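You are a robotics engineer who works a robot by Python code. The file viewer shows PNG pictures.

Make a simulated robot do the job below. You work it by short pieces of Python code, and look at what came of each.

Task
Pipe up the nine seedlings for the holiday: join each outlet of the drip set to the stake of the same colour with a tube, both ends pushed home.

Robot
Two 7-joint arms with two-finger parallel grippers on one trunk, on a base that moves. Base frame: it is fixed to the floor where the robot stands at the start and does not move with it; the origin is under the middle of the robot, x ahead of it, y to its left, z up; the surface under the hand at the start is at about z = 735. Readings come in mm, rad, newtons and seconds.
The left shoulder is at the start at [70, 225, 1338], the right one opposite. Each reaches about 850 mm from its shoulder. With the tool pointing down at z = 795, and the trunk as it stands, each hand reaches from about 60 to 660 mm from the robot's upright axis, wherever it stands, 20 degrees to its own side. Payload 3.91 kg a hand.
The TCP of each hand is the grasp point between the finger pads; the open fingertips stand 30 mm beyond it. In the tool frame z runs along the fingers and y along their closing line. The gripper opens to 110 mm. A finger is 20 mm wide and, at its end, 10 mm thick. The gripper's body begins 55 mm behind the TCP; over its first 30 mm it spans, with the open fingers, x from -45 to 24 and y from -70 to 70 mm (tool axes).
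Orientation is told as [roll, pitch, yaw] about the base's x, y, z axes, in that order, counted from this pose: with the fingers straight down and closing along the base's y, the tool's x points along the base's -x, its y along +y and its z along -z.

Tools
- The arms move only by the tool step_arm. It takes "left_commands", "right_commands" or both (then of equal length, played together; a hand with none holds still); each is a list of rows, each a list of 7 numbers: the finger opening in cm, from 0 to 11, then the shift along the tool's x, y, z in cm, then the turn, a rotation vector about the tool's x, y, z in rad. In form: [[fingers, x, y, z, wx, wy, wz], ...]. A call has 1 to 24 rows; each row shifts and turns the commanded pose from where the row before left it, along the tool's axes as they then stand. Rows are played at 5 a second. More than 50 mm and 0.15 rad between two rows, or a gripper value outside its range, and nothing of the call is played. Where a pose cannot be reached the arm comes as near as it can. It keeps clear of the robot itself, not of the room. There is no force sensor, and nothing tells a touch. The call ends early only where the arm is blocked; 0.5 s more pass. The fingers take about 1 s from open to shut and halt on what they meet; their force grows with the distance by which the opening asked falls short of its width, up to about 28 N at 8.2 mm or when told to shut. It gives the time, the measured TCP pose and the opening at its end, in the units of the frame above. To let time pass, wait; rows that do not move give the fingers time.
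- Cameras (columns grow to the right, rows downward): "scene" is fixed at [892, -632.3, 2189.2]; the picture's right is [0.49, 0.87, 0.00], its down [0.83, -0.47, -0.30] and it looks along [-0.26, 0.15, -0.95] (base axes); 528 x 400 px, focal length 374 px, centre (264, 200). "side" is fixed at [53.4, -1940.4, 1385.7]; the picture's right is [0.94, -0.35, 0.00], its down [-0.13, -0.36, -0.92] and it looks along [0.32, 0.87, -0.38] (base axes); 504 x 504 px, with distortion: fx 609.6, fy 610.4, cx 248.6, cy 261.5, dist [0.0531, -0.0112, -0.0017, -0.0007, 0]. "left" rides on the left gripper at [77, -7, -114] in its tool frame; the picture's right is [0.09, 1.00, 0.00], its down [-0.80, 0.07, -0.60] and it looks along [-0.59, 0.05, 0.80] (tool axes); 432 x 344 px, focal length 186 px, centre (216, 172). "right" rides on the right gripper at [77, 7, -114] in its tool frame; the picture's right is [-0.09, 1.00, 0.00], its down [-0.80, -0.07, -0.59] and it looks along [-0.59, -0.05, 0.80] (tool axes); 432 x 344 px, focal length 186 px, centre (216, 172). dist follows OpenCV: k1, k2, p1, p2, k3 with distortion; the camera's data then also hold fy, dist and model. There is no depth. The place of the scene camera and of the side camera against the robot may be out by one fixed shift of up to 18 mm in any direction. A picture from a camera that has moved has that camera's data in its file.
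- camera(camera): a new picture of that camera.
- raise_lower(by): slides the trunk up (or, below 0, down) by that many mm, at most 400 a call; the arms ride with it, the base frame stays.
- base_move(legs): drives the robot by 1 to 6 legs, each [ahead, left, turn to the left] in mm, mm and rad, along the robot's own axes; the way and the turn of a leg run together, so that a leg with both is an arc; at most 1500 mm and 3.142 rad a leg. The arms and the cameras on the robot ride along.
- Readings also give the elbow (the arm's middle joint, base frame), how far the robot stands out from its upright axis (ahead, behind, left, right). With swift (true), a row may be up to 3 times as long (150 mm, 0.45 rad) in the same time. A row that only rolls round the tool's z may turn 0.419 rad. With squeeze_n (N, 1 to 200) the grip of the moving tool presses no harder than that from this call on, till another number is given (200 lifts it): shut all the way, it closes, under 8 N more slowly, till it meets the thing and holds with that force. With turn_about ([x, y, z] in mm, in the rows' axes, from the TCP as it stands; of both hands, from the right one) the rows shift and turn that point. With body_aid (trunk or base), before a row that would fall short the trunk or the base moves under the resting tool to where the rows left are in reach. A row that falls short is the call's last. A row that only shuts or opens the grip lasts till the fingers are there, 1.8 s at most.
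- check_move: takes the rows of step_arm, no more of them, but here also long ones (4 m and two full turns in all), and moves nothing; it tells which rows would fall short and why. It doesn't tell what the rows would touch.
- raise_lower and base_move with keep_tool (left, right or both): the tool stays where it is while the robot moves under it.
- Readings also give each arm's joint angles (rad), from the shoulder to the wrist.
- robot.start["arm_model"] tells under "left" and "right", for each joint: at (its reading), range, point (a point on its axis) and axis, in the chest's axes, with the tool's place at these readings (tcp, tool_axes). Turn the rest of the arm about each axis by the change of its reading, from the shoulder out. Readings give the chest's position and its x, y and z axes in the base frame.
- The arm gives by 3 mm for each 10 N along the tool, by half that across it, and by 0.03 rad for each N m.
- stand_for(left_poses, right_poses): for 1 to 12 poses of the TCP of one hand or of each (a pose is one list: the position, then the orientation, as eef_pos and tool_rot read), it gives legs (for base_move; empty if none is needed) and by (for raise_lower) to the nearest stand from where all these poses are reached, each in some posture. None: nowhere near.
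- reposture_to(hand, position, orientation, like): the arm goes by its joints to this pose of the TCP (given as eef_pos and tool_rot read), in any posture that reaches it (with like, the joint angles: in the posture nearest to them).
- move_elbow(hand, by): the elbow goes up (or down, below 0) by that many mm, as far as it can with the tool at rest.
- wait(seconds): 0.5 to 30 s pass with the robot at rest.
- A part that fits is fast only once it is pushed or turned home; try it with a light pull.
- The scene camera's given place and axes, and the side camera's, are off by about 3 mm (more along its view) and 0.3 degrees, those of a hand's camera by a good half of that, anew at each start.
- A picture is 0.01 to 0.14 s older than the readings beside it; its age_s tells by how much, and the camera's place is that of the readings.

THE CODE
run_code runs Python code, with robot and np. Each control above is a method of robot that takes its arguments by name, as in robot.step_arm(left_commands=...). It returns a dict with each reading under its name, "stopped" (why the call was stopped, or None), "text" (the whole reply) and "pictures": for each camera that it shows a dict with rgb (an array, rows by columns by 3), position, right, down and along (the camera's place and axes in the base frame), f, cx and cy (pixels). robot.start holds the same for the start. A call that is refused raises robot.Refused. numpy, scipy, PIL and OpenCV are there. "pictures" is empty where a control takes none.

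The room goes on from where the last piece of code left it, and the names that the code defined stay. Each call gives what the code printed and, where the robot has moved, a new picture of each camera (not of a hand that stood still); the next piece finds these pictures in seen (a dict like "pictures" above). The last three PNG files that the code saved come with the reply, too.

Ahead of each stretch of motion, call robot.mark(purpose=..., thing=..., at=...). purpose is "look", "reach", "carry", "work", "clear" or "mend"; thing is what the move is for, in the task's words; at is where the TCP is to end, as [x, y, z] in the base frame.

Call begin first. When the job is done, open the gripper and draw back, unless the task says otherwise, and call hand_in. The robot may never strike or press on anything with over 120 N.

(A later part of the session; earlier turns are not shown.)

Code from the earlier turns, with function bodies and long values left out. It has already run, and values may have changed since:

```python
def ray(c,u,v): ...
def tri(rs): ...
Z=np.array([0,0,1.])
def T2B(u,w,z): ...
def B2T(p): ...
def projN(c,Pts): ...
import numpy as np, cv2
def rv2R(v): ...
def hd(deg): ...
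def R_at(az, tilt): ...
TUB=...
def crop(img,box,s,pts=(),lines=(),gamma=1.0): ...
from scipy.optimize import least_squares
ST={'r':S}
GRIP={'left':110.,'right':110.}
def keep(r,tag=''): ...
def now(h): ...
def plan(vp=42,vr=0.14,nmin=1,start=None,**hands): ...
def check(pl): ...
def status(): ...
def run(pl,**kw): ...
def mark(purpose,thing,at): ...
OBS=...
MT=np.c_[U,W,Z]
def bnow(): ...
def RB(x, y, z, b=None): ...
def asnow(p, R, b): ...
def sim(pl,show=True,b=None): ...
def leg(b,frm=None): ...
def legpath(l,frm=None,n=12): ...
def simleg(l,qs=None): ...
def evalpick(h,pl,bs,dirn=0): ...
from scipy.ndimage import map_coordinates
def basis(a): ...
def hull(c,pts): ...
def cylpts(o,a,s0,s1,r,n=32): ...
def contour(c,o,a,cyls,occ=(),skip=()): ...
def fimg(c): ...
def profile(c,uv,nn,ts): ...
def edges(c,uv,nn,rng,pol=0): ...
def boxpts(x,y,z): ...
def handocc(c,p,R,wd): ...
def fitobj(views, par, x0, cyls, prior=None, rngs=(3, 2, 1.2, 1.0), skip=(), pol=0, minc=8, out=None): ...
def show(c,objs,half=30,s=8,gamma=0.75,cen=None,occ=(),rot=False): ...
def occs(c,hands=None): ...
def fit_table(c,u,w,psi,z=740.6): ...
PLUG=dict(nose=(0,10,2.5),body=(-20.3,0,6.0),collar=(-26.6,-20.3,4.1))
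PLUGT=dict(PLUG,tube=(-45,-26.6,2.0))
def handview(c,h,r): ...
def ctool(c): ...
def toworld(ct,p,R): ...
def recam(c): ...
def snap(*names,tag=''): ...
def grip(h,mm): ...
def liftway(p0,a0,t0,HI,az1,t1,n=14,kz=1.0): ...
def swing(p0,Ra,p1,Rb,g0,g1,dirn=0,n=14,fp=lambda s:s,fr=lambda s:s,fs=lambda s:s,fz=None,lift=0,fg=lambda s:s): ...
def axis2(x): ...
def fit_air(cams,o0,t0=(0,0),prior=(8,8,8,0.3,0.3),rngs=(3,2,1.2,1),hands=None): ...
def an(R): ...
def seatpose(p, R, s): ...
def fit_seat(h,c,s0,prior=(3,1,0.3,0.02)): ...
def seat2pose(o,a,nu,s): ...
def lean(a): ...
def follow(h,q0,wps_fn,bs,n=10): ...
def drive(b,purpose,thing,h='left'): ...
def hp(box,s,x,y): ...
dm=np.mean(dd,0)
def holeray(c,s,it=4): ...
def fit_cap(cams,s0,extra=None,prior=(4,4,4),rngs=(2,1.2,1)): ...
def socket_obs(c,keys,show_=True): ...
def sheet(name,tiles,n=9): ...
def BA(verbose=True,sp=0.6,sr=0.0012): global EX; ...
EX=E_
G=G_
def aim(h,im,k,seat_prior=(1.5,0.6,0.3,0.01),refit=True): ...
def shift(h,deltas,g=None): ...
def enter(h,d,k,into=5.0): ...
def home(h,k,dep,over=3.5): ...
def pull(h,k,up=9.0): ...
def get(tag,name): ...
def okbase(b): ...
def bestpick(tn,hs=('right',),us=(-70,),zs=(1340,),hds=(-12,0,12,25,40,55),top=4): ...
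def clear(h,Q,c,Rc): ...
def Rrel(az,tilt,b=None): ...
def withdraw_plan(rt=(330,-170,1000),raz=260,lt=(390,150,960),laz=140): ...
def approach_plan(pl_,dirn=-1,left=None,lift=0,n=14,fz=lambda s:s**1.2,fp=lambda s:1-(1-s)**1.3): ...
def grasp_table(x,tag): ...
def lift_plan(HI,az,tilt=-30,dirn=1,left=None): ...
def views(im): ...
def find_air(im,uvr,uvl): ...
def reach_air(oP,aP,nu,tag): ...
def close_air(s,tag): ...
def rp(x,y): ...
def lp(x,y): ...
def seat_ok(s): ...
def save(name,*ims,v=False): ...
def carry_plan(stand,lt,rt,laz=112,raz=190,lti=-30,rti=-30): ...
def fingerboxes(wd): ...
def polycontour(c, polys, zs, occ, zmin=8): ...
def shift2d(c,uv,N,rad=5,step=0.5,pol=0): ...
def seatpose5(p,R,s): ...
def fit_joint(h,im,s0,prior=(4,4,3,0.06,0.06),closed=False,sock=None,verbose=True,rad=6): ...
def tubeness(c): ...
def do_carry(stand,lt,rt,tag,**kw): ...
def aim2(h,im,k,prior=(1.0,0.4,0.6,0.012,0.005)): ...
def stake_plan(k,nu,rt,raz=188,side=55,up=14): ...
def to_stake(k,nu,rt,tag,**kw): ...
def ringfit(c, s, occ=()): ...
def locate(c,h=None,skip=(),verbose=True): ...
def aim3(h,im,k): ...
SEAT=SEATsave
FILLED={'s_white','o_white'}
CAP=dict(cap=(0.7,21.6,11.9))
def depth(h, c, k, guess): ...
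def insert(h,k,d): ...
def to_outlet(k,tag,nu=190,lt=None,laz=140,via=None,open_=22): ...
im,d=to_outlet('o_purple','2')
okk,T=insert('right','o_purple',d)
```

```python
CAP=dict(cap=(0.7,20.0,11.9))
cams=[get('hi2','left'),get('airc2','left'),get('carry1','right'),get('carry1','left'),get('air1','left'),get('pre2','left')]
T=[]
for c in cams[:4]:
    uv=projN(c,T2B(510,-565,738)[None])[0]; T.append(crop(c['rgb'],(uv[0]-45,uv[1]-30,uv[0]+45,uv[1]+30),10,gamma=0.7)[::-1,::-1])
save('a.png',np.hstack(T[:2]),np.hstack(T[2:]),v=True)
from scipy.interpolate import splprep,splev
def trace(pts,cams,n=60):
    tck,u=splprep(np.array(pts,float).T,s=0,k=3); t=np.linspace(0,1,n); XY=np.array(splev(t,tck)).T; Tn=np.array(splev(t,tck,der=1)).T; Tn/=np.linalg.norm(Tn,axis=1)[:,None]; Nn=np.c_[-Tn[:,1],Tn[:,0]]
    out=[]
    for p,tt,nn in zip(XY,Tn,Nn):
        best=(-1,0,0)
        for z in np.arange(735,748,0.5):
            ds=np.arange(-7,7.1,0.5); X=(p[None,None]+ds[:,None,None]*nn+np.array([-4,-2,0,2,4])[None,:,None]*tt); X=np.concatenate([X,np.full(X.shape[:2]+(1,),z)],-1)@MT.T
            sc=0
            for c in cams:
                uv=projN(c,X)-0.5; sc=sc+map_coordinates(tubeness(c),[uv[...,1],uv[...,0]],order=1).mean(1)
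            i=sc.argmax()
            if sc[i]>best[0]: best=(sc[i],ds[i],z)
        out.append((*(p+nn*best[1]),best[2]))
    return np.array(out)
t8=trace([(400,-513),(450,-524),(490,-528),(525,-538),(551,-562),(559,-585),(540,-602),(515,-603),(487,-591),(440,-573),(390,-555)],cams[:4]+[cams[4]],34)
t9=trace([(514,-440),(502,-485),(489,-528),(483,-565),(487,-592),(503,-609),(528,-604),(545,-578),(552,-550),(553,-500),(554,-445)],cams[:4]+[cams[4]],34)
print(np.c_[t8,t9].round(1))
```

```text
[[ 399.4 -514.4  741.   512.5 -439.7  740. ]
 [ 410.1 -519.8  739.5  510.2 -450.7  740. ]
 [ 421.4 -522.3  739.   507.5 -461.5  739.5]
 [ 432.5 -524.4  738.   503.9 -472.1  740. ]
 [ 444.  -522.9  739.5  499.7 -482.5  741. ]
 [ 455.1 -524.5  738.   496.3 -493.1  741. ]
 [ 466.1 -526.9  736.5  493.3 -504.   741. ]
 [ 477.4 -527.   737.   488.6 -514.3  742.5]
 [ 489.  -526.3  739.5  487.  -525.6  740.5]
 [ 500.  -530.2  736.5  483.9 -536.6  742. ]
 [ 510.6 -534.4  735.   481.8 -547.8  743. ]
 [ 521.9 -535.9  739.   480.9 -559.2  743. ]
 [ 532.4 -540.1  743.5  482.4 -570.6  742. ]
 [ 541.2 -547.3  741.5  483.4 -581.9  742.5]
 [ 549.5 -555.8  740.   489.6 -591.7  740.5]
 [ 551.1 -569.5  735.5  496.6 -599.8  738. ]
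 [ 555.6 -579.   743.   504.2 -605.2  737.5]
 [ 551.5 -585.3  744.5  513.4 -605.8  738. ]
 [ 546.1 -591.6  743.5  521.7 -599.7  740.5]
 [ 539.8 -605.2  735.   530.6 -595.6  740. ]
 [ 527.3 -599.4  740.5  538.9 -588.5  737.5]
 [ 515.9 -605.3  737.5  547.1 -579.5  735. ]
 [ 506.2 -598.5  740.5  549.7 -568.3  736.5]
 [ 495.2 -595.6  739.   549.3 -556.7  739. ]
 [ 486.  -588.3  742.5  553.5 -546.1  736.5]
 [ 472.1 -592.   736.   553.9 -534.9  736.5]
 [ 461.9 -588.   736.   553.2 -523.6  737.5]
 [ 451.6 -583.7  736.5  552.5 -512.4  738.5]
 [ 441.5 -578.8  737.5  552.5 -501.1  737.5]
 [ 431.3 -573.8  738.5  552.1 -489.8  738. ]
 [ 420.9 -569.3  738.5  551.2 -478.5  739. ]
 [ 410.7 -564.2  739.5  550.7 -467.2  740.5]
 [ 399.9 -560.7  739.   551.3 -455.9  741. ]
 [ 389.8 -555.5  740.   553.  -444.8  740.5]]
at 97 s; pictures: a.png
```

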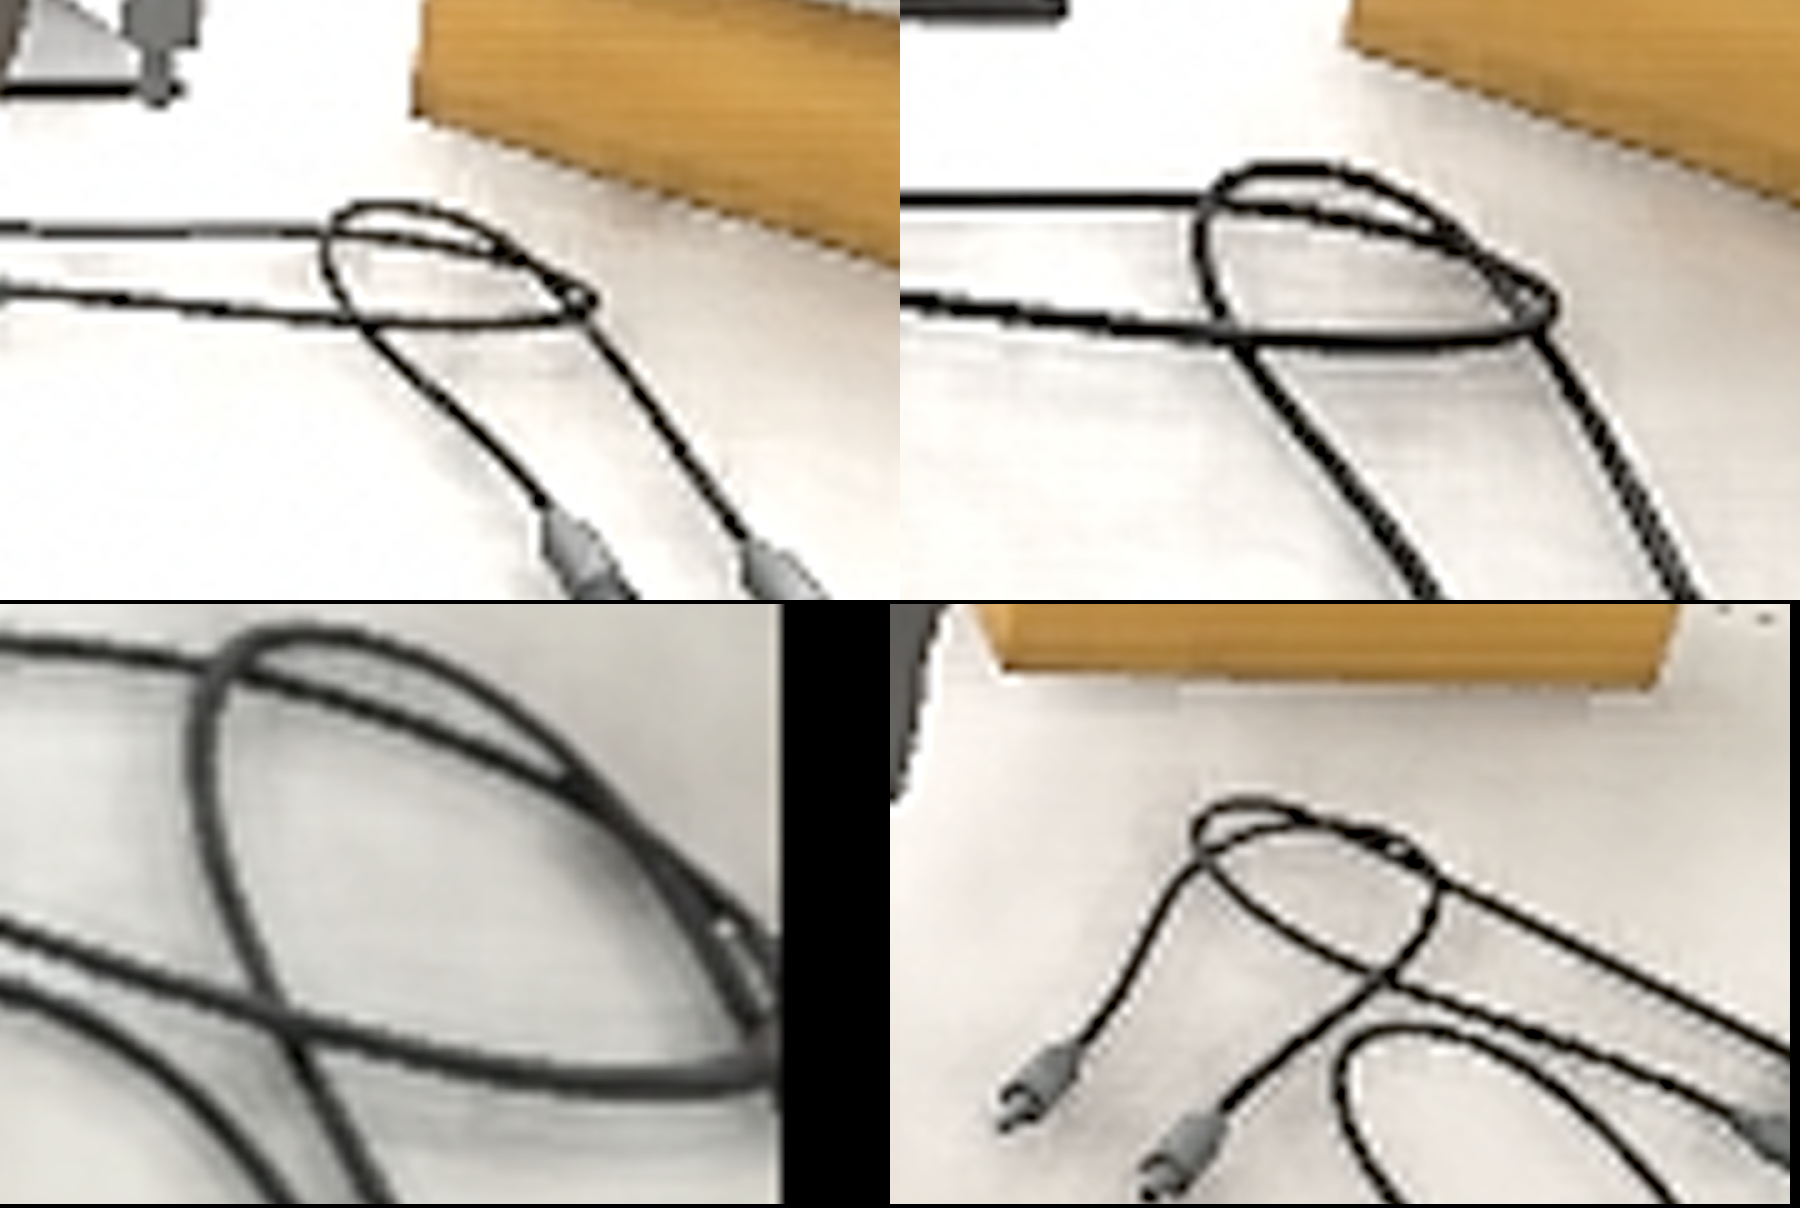

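```python
def withdraw(b,tag,raz=260,rt=(330,-170,1000),left=False):
    grip('right',22)
    p,R=now('right'); n_=an(R)[:,2]; p1=p+n_*40+Z*10
    hands=dict(right=[(p1,R,22)]+swing(p1,R,RB(*rt),Rrel(raz,-40),22,33,n=8,fp=lambda s:1-(1-s)**1.7,fr=lambda s:s**1.5,fs=lambda s:s**1.5))
    if left: hands['left']=swing(*now('left'),RB(390,150,960),Rrel(140,-45),GRIP['left'],42,n=6,fz=lambda s:1-(1-s)**2)
    pl=plan(vr=0.147,**hands); o_=sim(pl); r=check(pl)
    if b is not None: simleg(leg(b),{h:o_[h][-1] if h in o_ else ST['r'][h+'_joint angles'] for h in ('left','right')})
    if 'every row' not in r['text']: return None
    mark('clear','tube',pl['right'][1][-1][0]); run(pl); im=snap('right','left','side','scene',tag='out'+tag)
    save('a.png',crop(im['side']['rgb'],(300,200,504,450),4,gamma=0.8),crop(im['scene']['rgb'],(20,250,200,400),5,gamma=0.7))
    save('b.png',crop(im['right']['rgb'],(0,0,240,200),4,gamma=0.7)[::-1,::-1],crop(im['left']['rgb'],(80,0,320,200),4,gamma=0.7)[::-1,::-1])
    return im
B9=np.array([-70,-660,32,bnow()[3]])
print(evalpick('right',TUB['T9'][1],[B9],1))
im=withdraw(B9,'2')
```

```text
(array([[ 0.9 ,  0.33, -1.76,  0.6 , -0.16,  0.41, -2.1 ]]), array([0.43]), array([69.88]))
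right width 21.4 None
right 10 rows; err 0.0 margin 0.17 camgap 149 q [ 0.7   1.47 -1.21  2.27 -0.69  0.09  0.81] near {'set': 19, 'tubes': -4}
arm gap 251
every row is in reach
left {'laptop': 102}
right {'tubes': 13}
leg [ 80.02 418.73   0.77] u range -70.0 -33.0 end [ -70.  -660.    32.  1338.3]
right off [-2.29 -0.13  0.8 ] rot 0.007
at 100 s; pictures: scene, right, side, a.png, b.png
```

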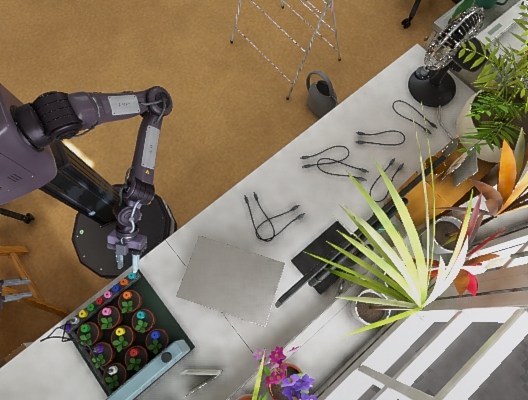

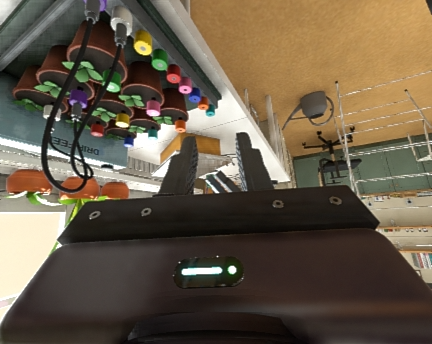

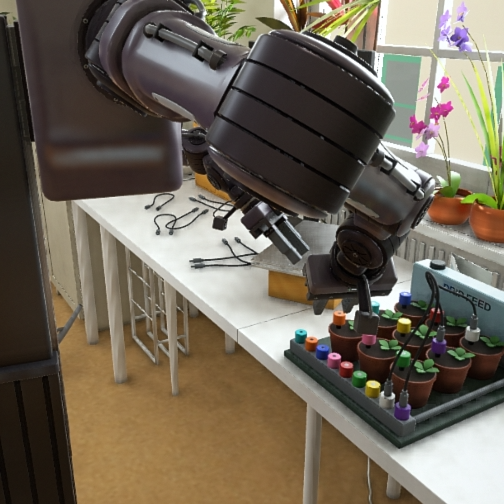

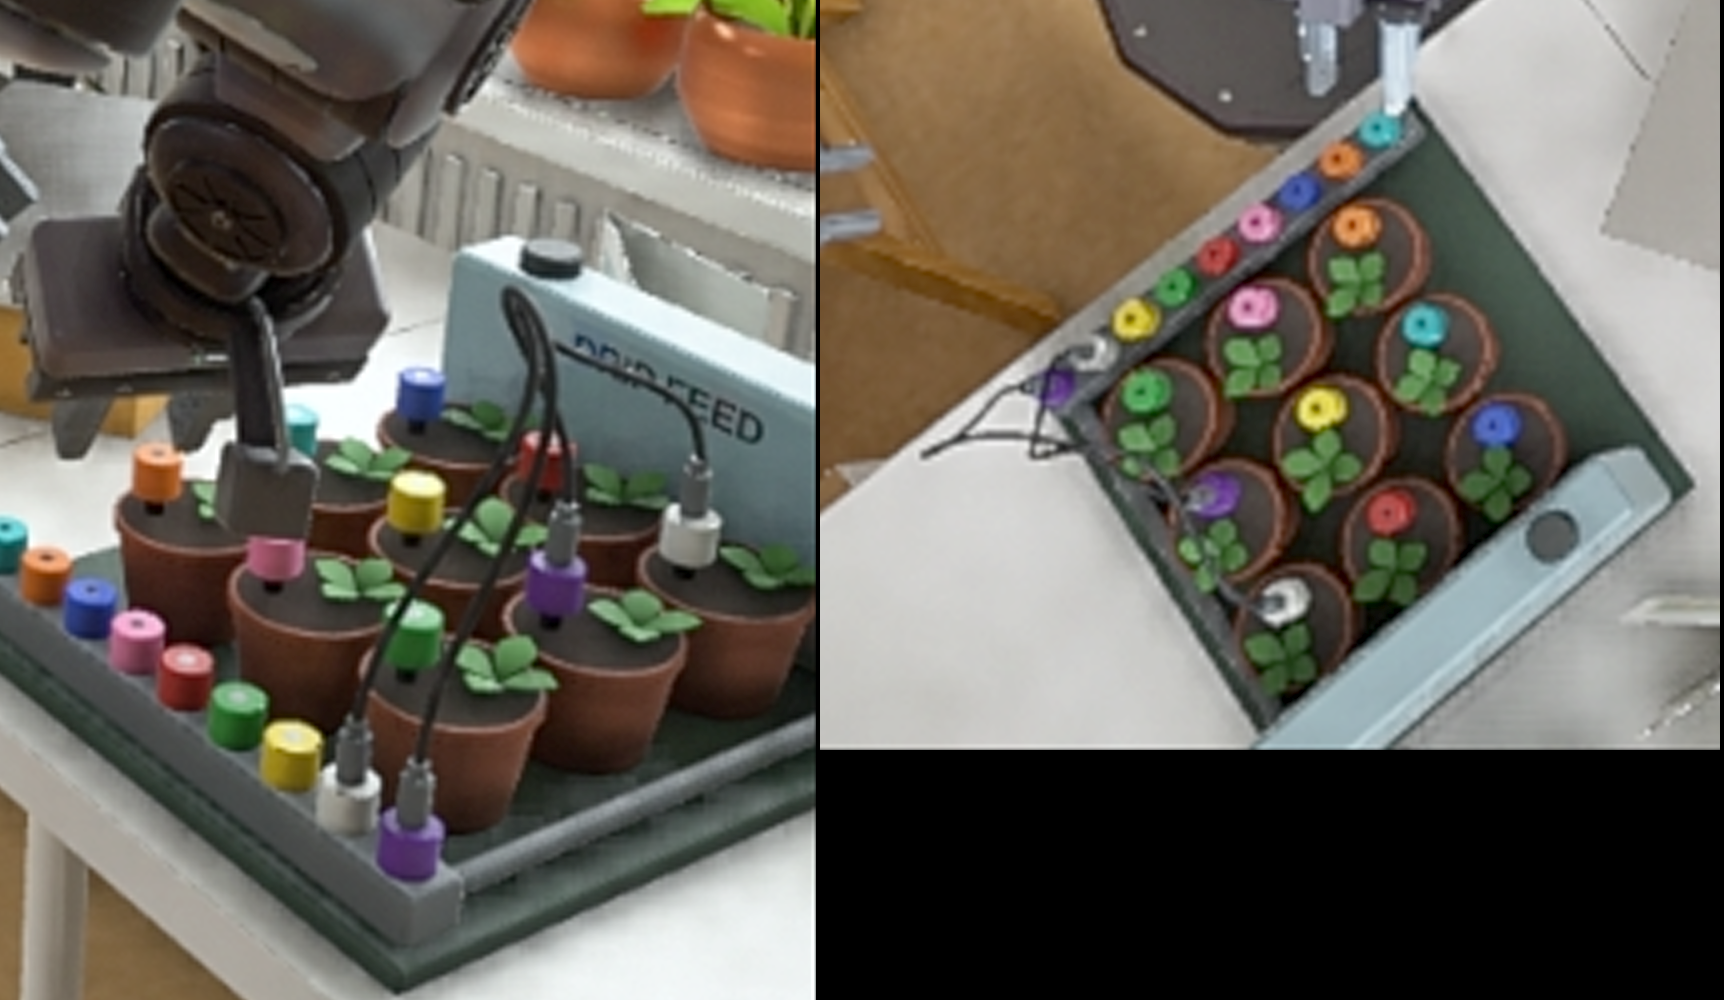

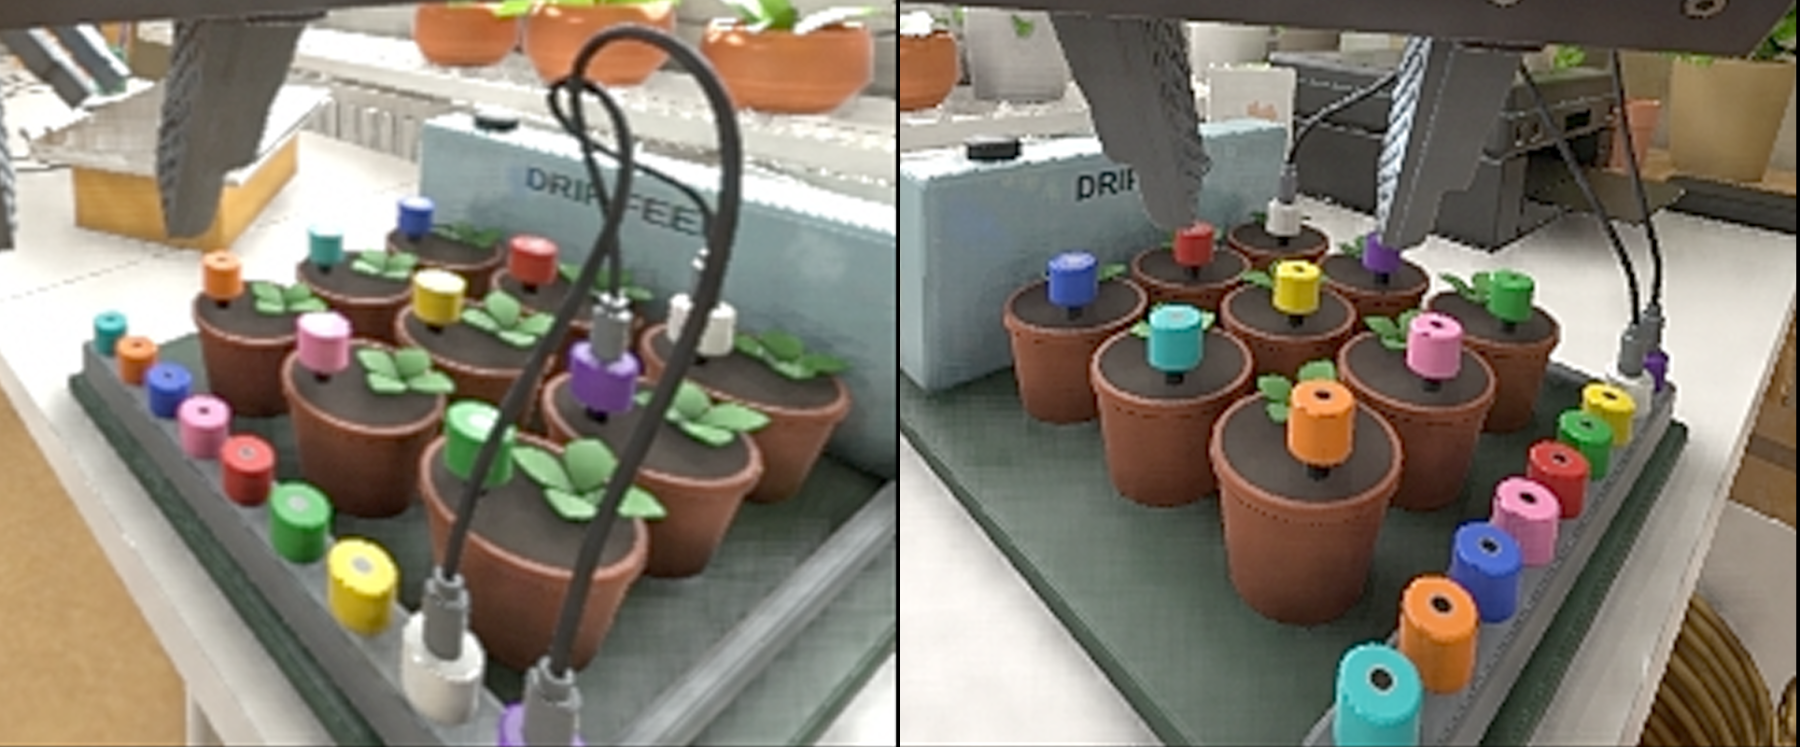

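```python
def fetch(b,pl_,tag,dirn=-1,**kw):
    if b is not None: drive(b,'reach','tube','right')
    pl,pre=approach_plan(pl_,dirn=dirn,**kw); sim(pl); r=check(pl)
    if 'every row' not in r['text']: return None
    mark('reach','tube',pre); run(pl)
    im=snap('right','left',tag='pre'+tag); x,i1=fit_table(im['right'],*pl_,z=741.8); save('a.png',i1); return x
x=fetch(B9,TUB['T9'][1],'3',fz=lambda s:s**1.6)
```

```text
None
left [ 192.4  -330.57  960.1 ] az,tilt [171.52 -44.86] w 41.5 q [-0.37  0.89 -0.23  2.23 -0.56 -0.52  0.8 ] elb [-284.73 -263.26 1152.8 ]
right [ 302.31 -635.96 1000.5 ] az,tilt [-68.76 -40.22] w 32.3 q [ 0.94  1.49 -1.48  2.29 -0.65  0.09  0.81] elb [  297.81 -1054.16  1318.7 ]
base [ -64.39 -662.48] 31.5 chest [ -61.96 -659.26 1339.3 ] t 103.6
right 21 rows; err 0.0 margin 0.26 camgap 154 q [ 0.94  0.44 -1.71  0.82 -0.23  0.31 -2.14] near {'table': 72, 'laptop': 82}
arm gap 259
every row is in reach
right off [ 0.84 -0.53 -0.7 ] rot 0.002
plug [ 515.81 -416.84   81.38] sd [0.09 0.18 0.43] (104, 0.35761365062309114) {np.str_('body'): -0.29, np.str_('nose'): -0.25, np.str_('collar'): -0.31}
at 108 s; pictures: scene, right, left, side, a.png
```

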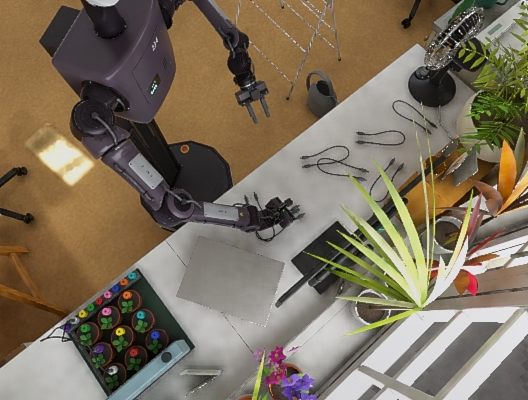

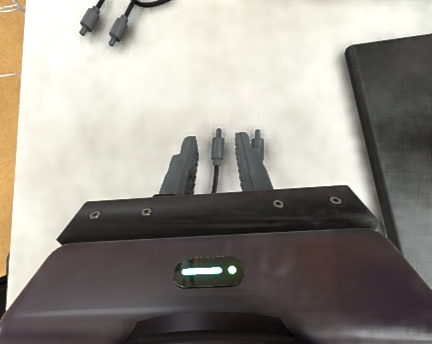

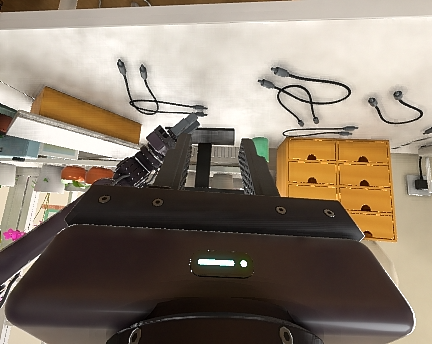

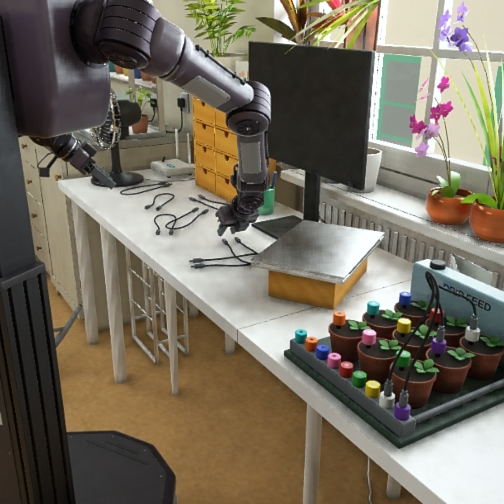

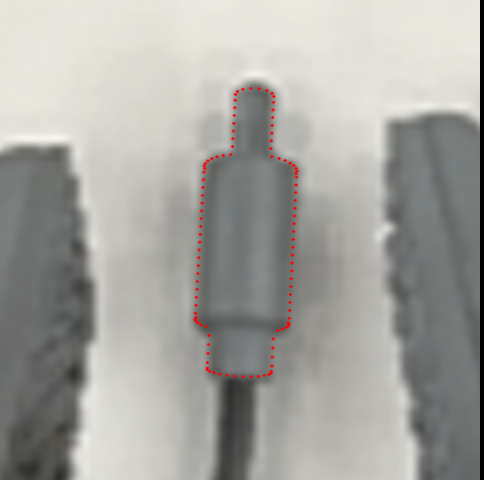

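```python
def lift_plan(HI,az,tilt=-30,dirn=1,left=None,bulge=(0,0,0),fr=lambda s:s**1.2,fs=lambda s:s,fz=lambda s:1-(1-s)**1.3,fp=lambda s:s):
    p,R=now('right'); p1=p+Z*25; w=swing(p1,R,HI,R_at(az,tilt),0,0,dirn=dirn,fr=fr,fs=fs,fz=fz,fp=fp); n=len(w)
    w=[(q+T2B(*bulge)*np.sin(np.pi*(i+1)/n),Rq,g) for i,(q,Rq,g) in enumerate(w)]
    hands=dict(right=[(p1,R,0)]+w)
    if left is not None: hands['left']=swing(*now('left'),left[0],left[1],GRIP['left'],42,n=8,fp=lambda s:s**2,fr=lambda s:s**2,fs=lambda s:s**2)
    return plan(vr=0.147,**hands)
def take(x,tag,HI,az,lt,laz,**kw):
    good_,t=grasp_table(x,tag); save('a.png',t)
    if good_: return lift(tag,HI,az,lt,laz,**kw)
def lift(tag,HI,az,lt,laz,**kw):
    pl=lift_plan(T2B(*HI),az,left=(T2B(*lt),R_at(laz,-45)),**kw); sim(pl); r=check(pl)
    if 'every row' in r['text']:
        mark('carry','tube',T2B(*HI)); run(pl); keep(robot.wait(seconds=0.8)); status(); im=snap('right','left',tag='hi'+tag); views(im); return im
im=take(x,'3',(505,-485,1120),-72,(280,-365,935),163,bulge=(55,-25,0))
```

```text
right off [ 0.07  0.84 -0.1 ] rot 0.007
plug [ 515.32 -416.14   80.73] sd [0.08 0.13 0.36] (123, 0.3182193662661622) {np.str_('body'): -0.06, np.str_('nose'): -0.2, np.str_('collar'): 0.05}
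seat [ 30.08  -0.48 -22.47] tcp z 764.4
right width 11.2 None
right seat a,y,n [ 29.34  -0.47 -22.57] lean 0.2 sd [0.22 0.12 0.3 ] (34, 0.23062927627118482)
right 21 rows; err 0.0 margin 0.32 camgap 158 q [ 1.63  0.78 -1.61  1.47 -1.14  0.34  1.01] near {'table': 67, 'monitor': 65, 'leaves': 16, 'laptop': 84}
left 21 rows; err 0.0 margin 0.30 camgap 145 q [ 0.38  0.9  -0.97  1.96 -0.47 -0.46  0.94] near {}
arm gap 268
every row is in reach
right off [ 3.11  0.53 -2.8 ] rot 0.011
left off [ 0.17  0.44 -1.8 ] rot 0.005
left [ 280.21 -364.36  933.2 ] az,tilt [162.76 -45.09] w 41.5 q [ 0.01  0.64 -0.47  1.97 -0.71 -0.57  0.69] elb [-190.58 -276.05 1088.7 ]
right [ 507.49 -485.07 1117.1 ] az,tilt [-71.48 -30.02] w 11.1 q [ 1.49  0.78 -1.39  1.45 -1.28  0.25  0.94] elb [ 410.12 -866.61 1321.1 ]
base [ -64.39 -662.48] 31.5 chest [ -58.48 -660.22 1336.2 ] t 116.0
at 117 s; pictures: scene, right, left, side, a.png, b.png
```

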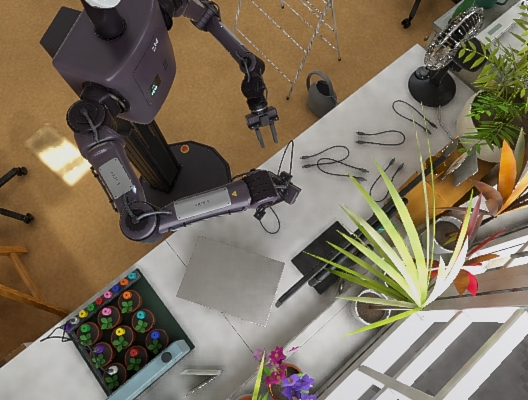

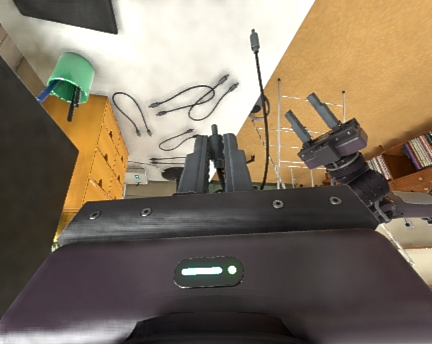

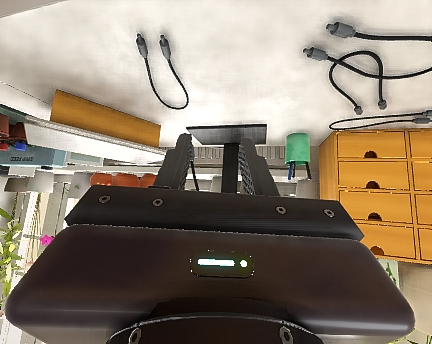

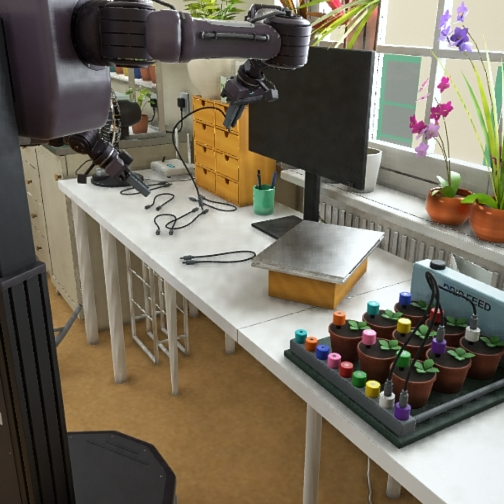

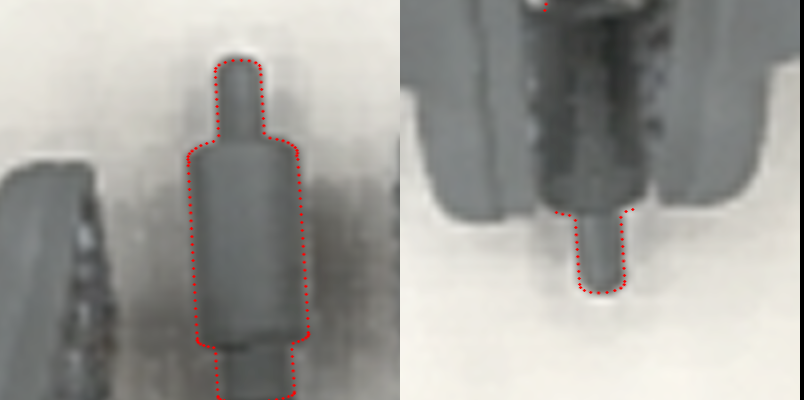

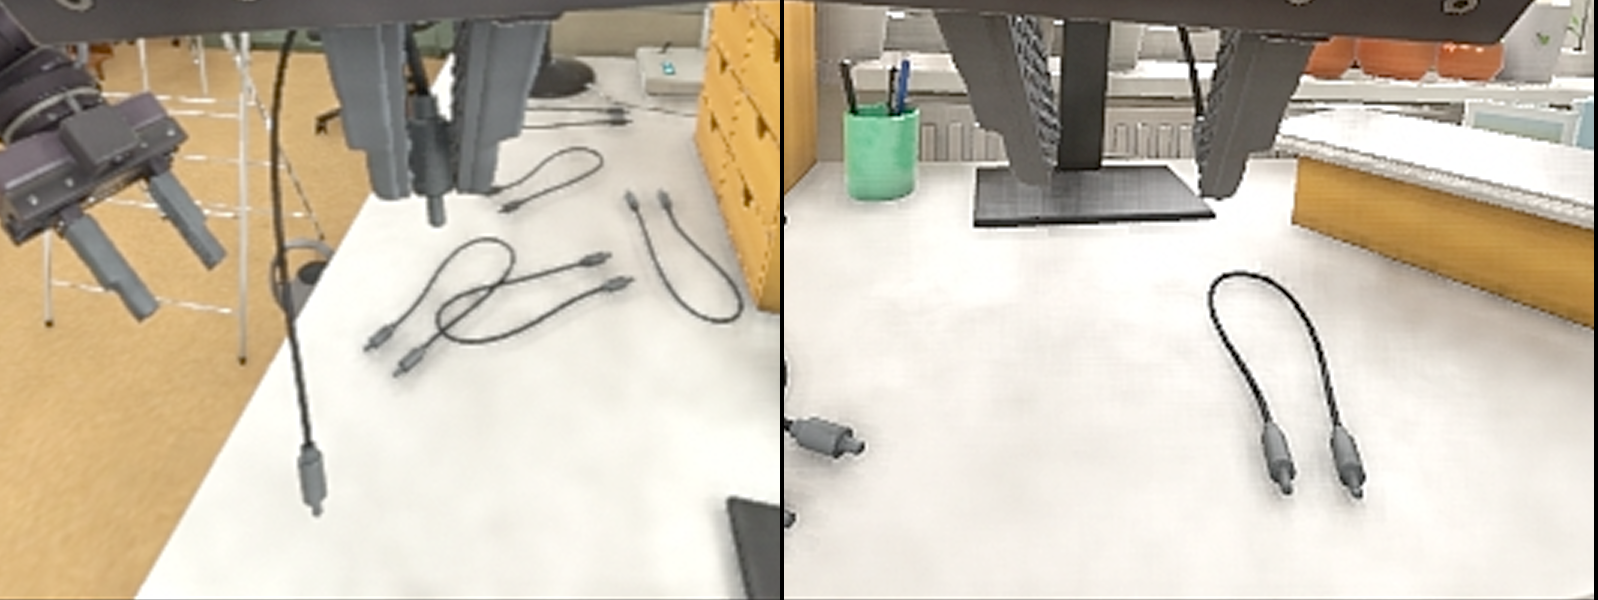

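```python
def fixedsnap(n,tag=''):
    c=snap(n,tag=tag)[n]; c['position']=c['position']+dm+np.array([0,0,0.6]); c['fixed']=True; return c
cd=fixedsnap('side'); im=snap('right','left',tag='hi3')
o0,e=tri([ray(im['right'],*rp(316,500)),ray(im['left'],*lp(1214,180))]); print(B2T(o0),e,projN(cd,o0[None]))
oP,aP,ims=fit_air([im['right'],cd],o0,(0,-0.1),prior=(4,4,4,0.3,0.3),rngs=(2,1.5,1.2,1))
save('a.png',*ims,show(im['left'],[(oP,aP,PLUGT)],half=50,s=4,rot=True))
```

```text
[ 422.35 -450.59  865.21] [np.float64(2.9016827396355396), np.float64(2.901682739635497)] [[200.95 209.77]]
shoulder [ 425.44 -447.38  866.39] lean u,w deg [  4.85 -12.84] sd [0.48 0.57 0.74] [1.48 2.46] (73, 0.50560498652408)
at 117 s; pictures: a.png
```

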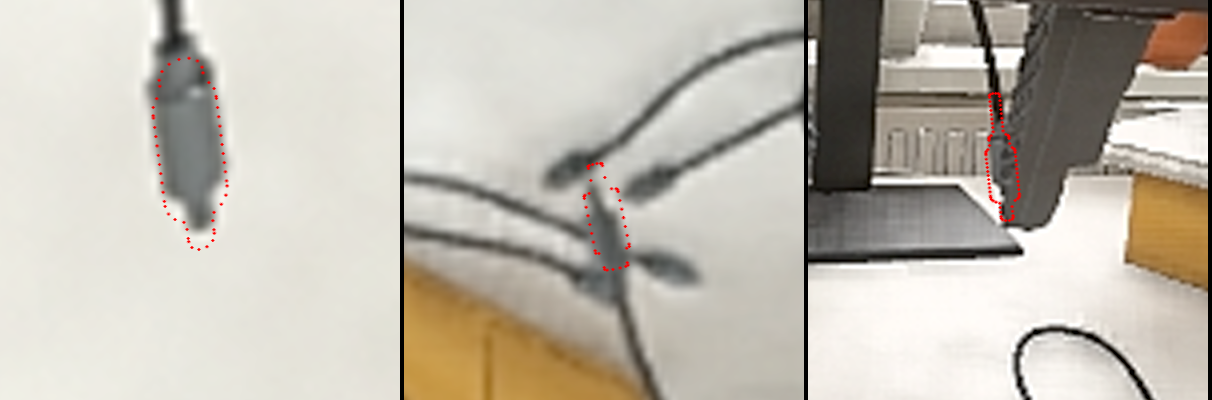

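```python
def fit_air2(cams,o0,t0=(0,0),rad=4,tube=False):
    x=np.r_[o0,t0]; vs=[(c,occs(c) if 'tp' in c else []) for c in cams]; skip=() if tube else ('tube',)
    for it in range(2):
        rays=[]
        for c,oc in vs:
            X,N,K=contour(c,x[:3],axis2(x[3:]),PLUGT,oc,('tube',))
            if len(X)<25: continue
            uv=projN(c,X); s=shift2d(c,uv,N,rad if 'tp' in c else 2,pol=1); rays.append((c,projN(c,x[None,:3])[0]+s))
        x[:3]=least_squares(lambda y:np.r_[np.concatenate([(projN(c,y[None])[0]-q)/(0.4 if 'tp' in c else 1.0) for c,q in rays]),(y-x[:3])/8],x[:3]).x
        x,sd,q=fitobj(vs,lambda x,i:(x[:3],axis2(x[3:5])),x,PLUGT,prior=(4,4,4,0.25,0.25),skip=skip,pol=1,rngs=(2,1.2,1))
    o,a=x[:3],axis2(x[3:]); print('shoulder',B2T(o),'lean u,w deg',np.degrees(np.arctan(x[3:5])),'sd',sd[:3],np.degrees(sd[3:]),q)
    return o,a,[show(c,[(o,a,PLUG)],half=25,occ=oc,rot=True) for c,oc in vs]
oP,aP,ims=fit_air2([im['right'],im['left'],cd],oP+T2B(0,0,3),lean(aP),tube=True); save('a.png',*ims)
```

```text
shoulder [ 426.51 -448.22  874.47] lean u,w deg [  7.5  -15.68] sd [0.25 0.25 0.36] [0.55 0.67] (167, 0.3197664119388063)
at 117 s; pictures: a.png
```

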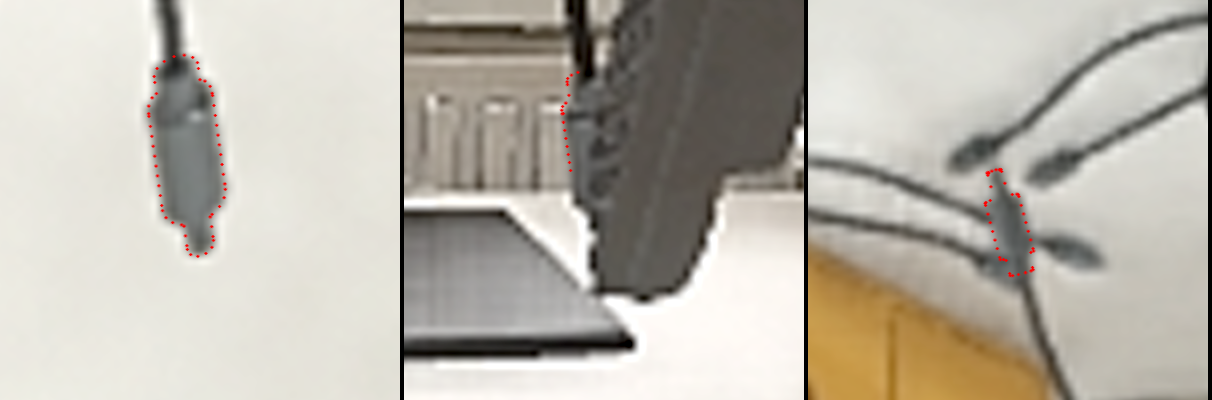

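```python
def air_grasp(oP,aP,nu,tag):
    pg,Rg=seat2pose(oP,aP,nu,[31.2,0,-18.3]); n_=an(Rg)[:,2]
    pl=plan(left=swing(*now('left'),pg+n_*40,Rg,GRIP['left'],40,n=6)+[(pg,Rg,36)],vp=32); sim(pl); r=check(pl)
    if 'every row' not in r['text']: return False
    mark('reach','tube',pg); run(pl); return air_close(oP,tag)
def air_close(oP,tag,force=False):
    im=snap('right','left',tag='air'+tag); p,R=now('left'); s0=(oP-p)@an(R)
    x,cov,T=fit_joint('left',im,np.r_[s0,0,0]); AIR['x']=x
    if not force and not(30<x[0]<35.5 and abs(x[1])<6 and -22<x[2]<-14 and abs(x[3])<0.13):
        save('a.png',*T); print('NOT CLOSING'); return False
    grip('left',0); im=snap('right','left',tag='airc'+tag)
    x2,cov,T2=fit_joint('left',im,[x[0],-0.2,x[2],x[3],0],closed=True,prior=(2,0.4,0.8,0.02,0.008),rad=4)
    SEAT['left']=np.array([x2[0],x2[1],(x[2]+x2[2])/2,(x[3]+x2[3])/2]); save('a.png',*T,*T2); print(SEAT['left']); return True
AIR={}
air_grasp(oP,aP,158,'3')
```

```text
left 6 rows; err 0.0 margin 0.62 camgap 143 q [ 0.38  0.38 -0.82  1.44 -0.53 -0.21  0.7 ] near {}
arm gap 179
every row is in reach
left off [-0.23 -0.68  1.52] rot 0.002
left seat [ 36.5    3.94 -15.9 ] lean n,y [2.37 1.14] sd [0.15 0.08 0.29] shift [ 2.8  -1.42  4.11] {'p1': (120, 0.39), 'f2': (72, 0.25), 'p2': (50, 0.17)}
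NOT CLOSING
at 119 s; pictures: scene, left, side, a.png
```

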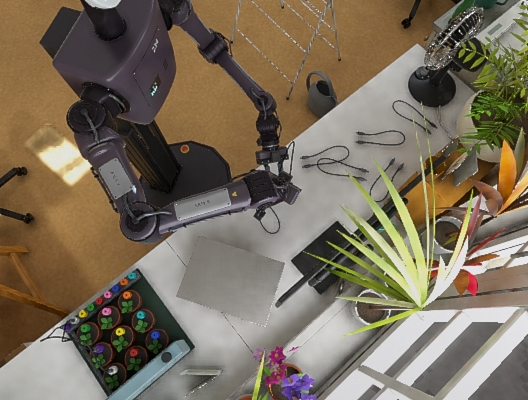

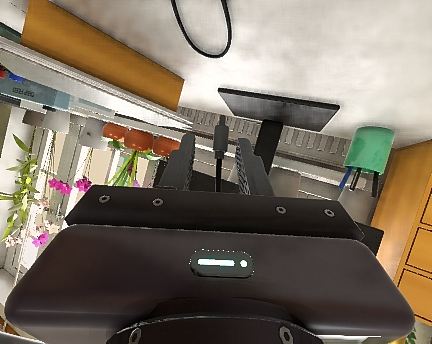

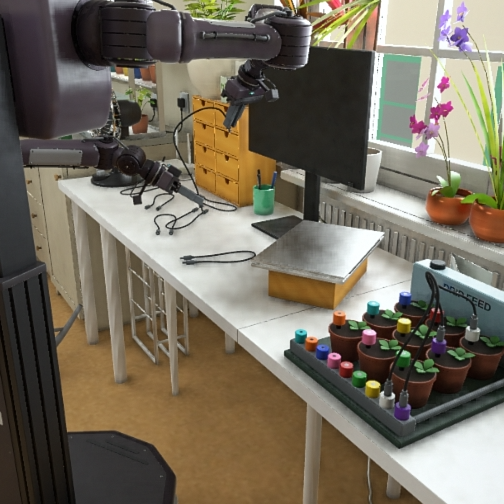

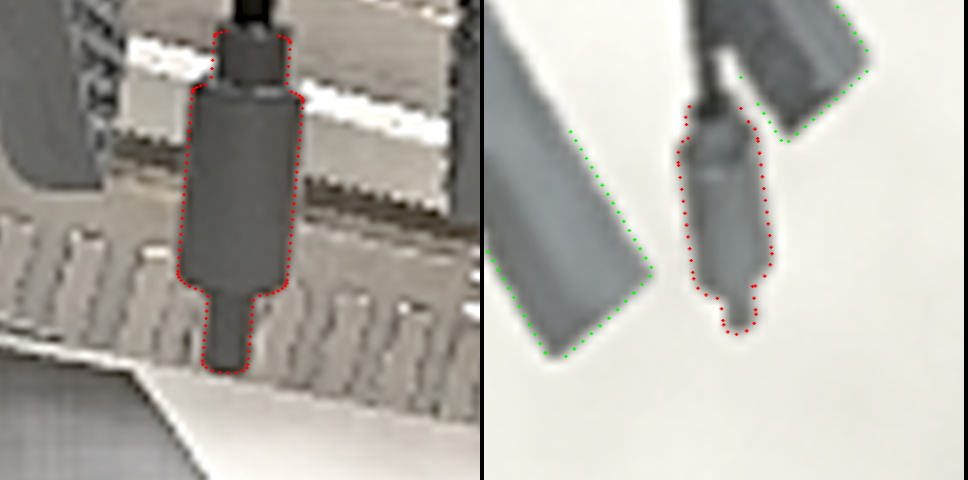

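```python
def air_fix_close(x,tag):
    p,R=now('left'); F=an(R); mv=np.array([x[0]-32.3,x[1]*0.8,x[2]+18]); run(shift('left',[F@mv*0.6,F@mv*0.4],g=26))
    grip('left',0); im=snap('right','left',tag='airc'+tag)
    x2,cov,T2=fit_joint('left',im,[32.5,-0.2,-18,x[3],0],closed=True,prior=(2.5,0.4,2.0,0.02,0.008),rad=4)
    SEAT['left']=np.array([x2[0],x2[1],x2[2],(x[3]+x2[3])/2]); save('a.png',*T2); print(SEAT['left'])
air_fix_close(AIR['x'],'3')
```

```text
left off [ 0.51  0.57 -0.1 ] rot 0.002
left width 11.4 None
left seat [ 32.45  -0.09 -18.98] lean n,y [ 2.22 -0.02] sd [0.2  0.1  0.37] shift [ 0.59 -0.88  3.88] {'p1': (45, 0.29), 'f2': (45, 0.42), 'p2': (25, 0.14)}
[ 32.45  -0.09 -18.98   0.04]
at 120 s; pictures: scene, left, side, a.png
```

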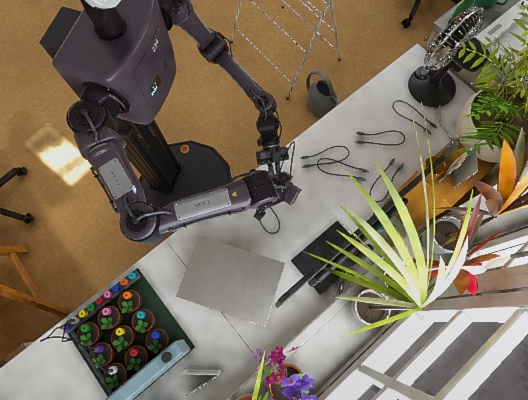

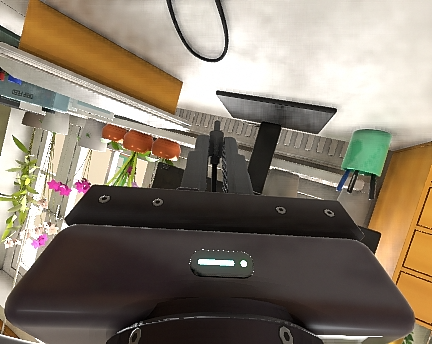

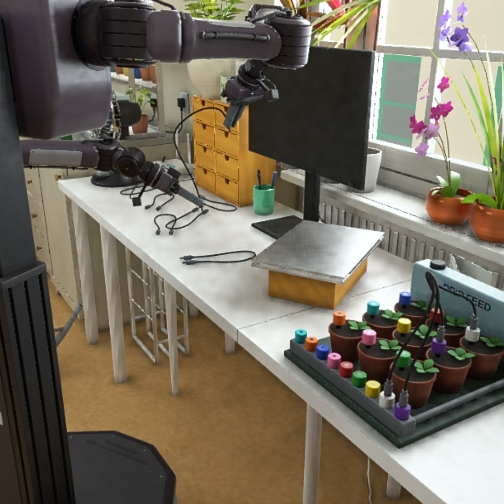

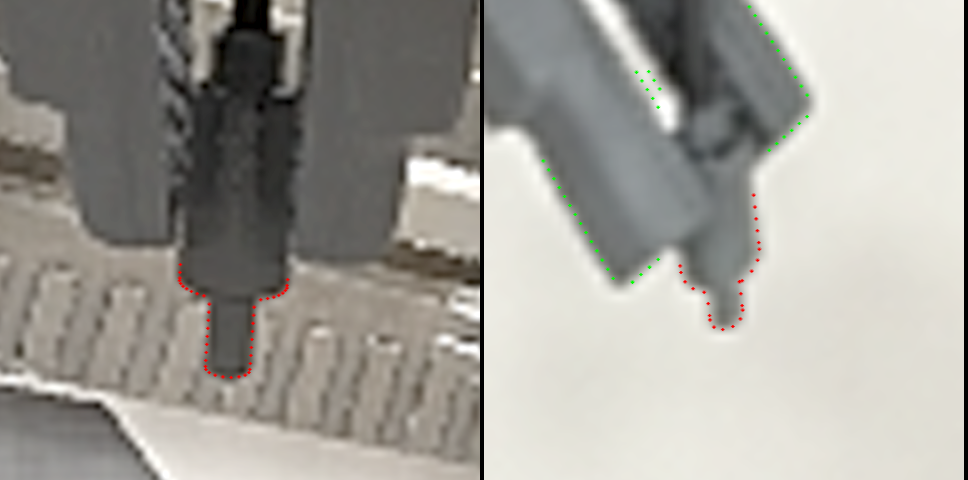

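```python
OBS['tubes']=((320,600),(-1370,-1255),(735,1010))
STAND=np.array([-100,-1040,-12,bnow()[3]])
im=do_carry(STAND,(395,-1160,1000),(260,-1305,1010),'3',laz=105,raz=188)
```

```text
left 9 rows; err 0.0 margin 0.22 camgap 146 q [ 0.85  0.42 -0.96  1.6  -1.24 -0.53  1.19] near {}
right 9 rows; err 0.0 margin 0.19 camgap 161 q [ 1.24  1.23 -1.62  2.32 -0.89 -0.63  2.05] near {'leaves': 50}
arm gap 94
every row is in reach
plug gap [230, 202, 184, 173, 168, 171, 180, 191, 198]
left {'tubes': 77}
right {'tubes': 11}
leg [-103.67 -373.12   -0.76] u range -100.0 -42.0 end [ -100.  -1040.    -12.   1336.4]
left off [ 0.1  -0.16 -1.  ] rot 0.003
right off [-0.68  1.04 -0.3 ] rot 0.007
None
left [  394.94 -1158.23   999.1 ] az,tilt [105.03 -29.97] w 11.4 q [ 0.66  0.29 -0.68  1.58 -1.39 -0.73  1.06] elb [ 215.67 -798.07 1119.7 ]
right [  260.37 -1302.4   1010.5 ] az,tilt [-172.1   -30.08] w 11.4 q [ 1.04  1.23 -1.42  2.33 -0.93 -0.66  2.02] elb [  -35.9  -1563.71  1282.8 ]
base [  -99.6  -1038.97] -12.1 chest [  -97.08 -1039.64  1339.8 ] t 126.5
at 127 s; pictures: scene, right, left, side, a.png
```

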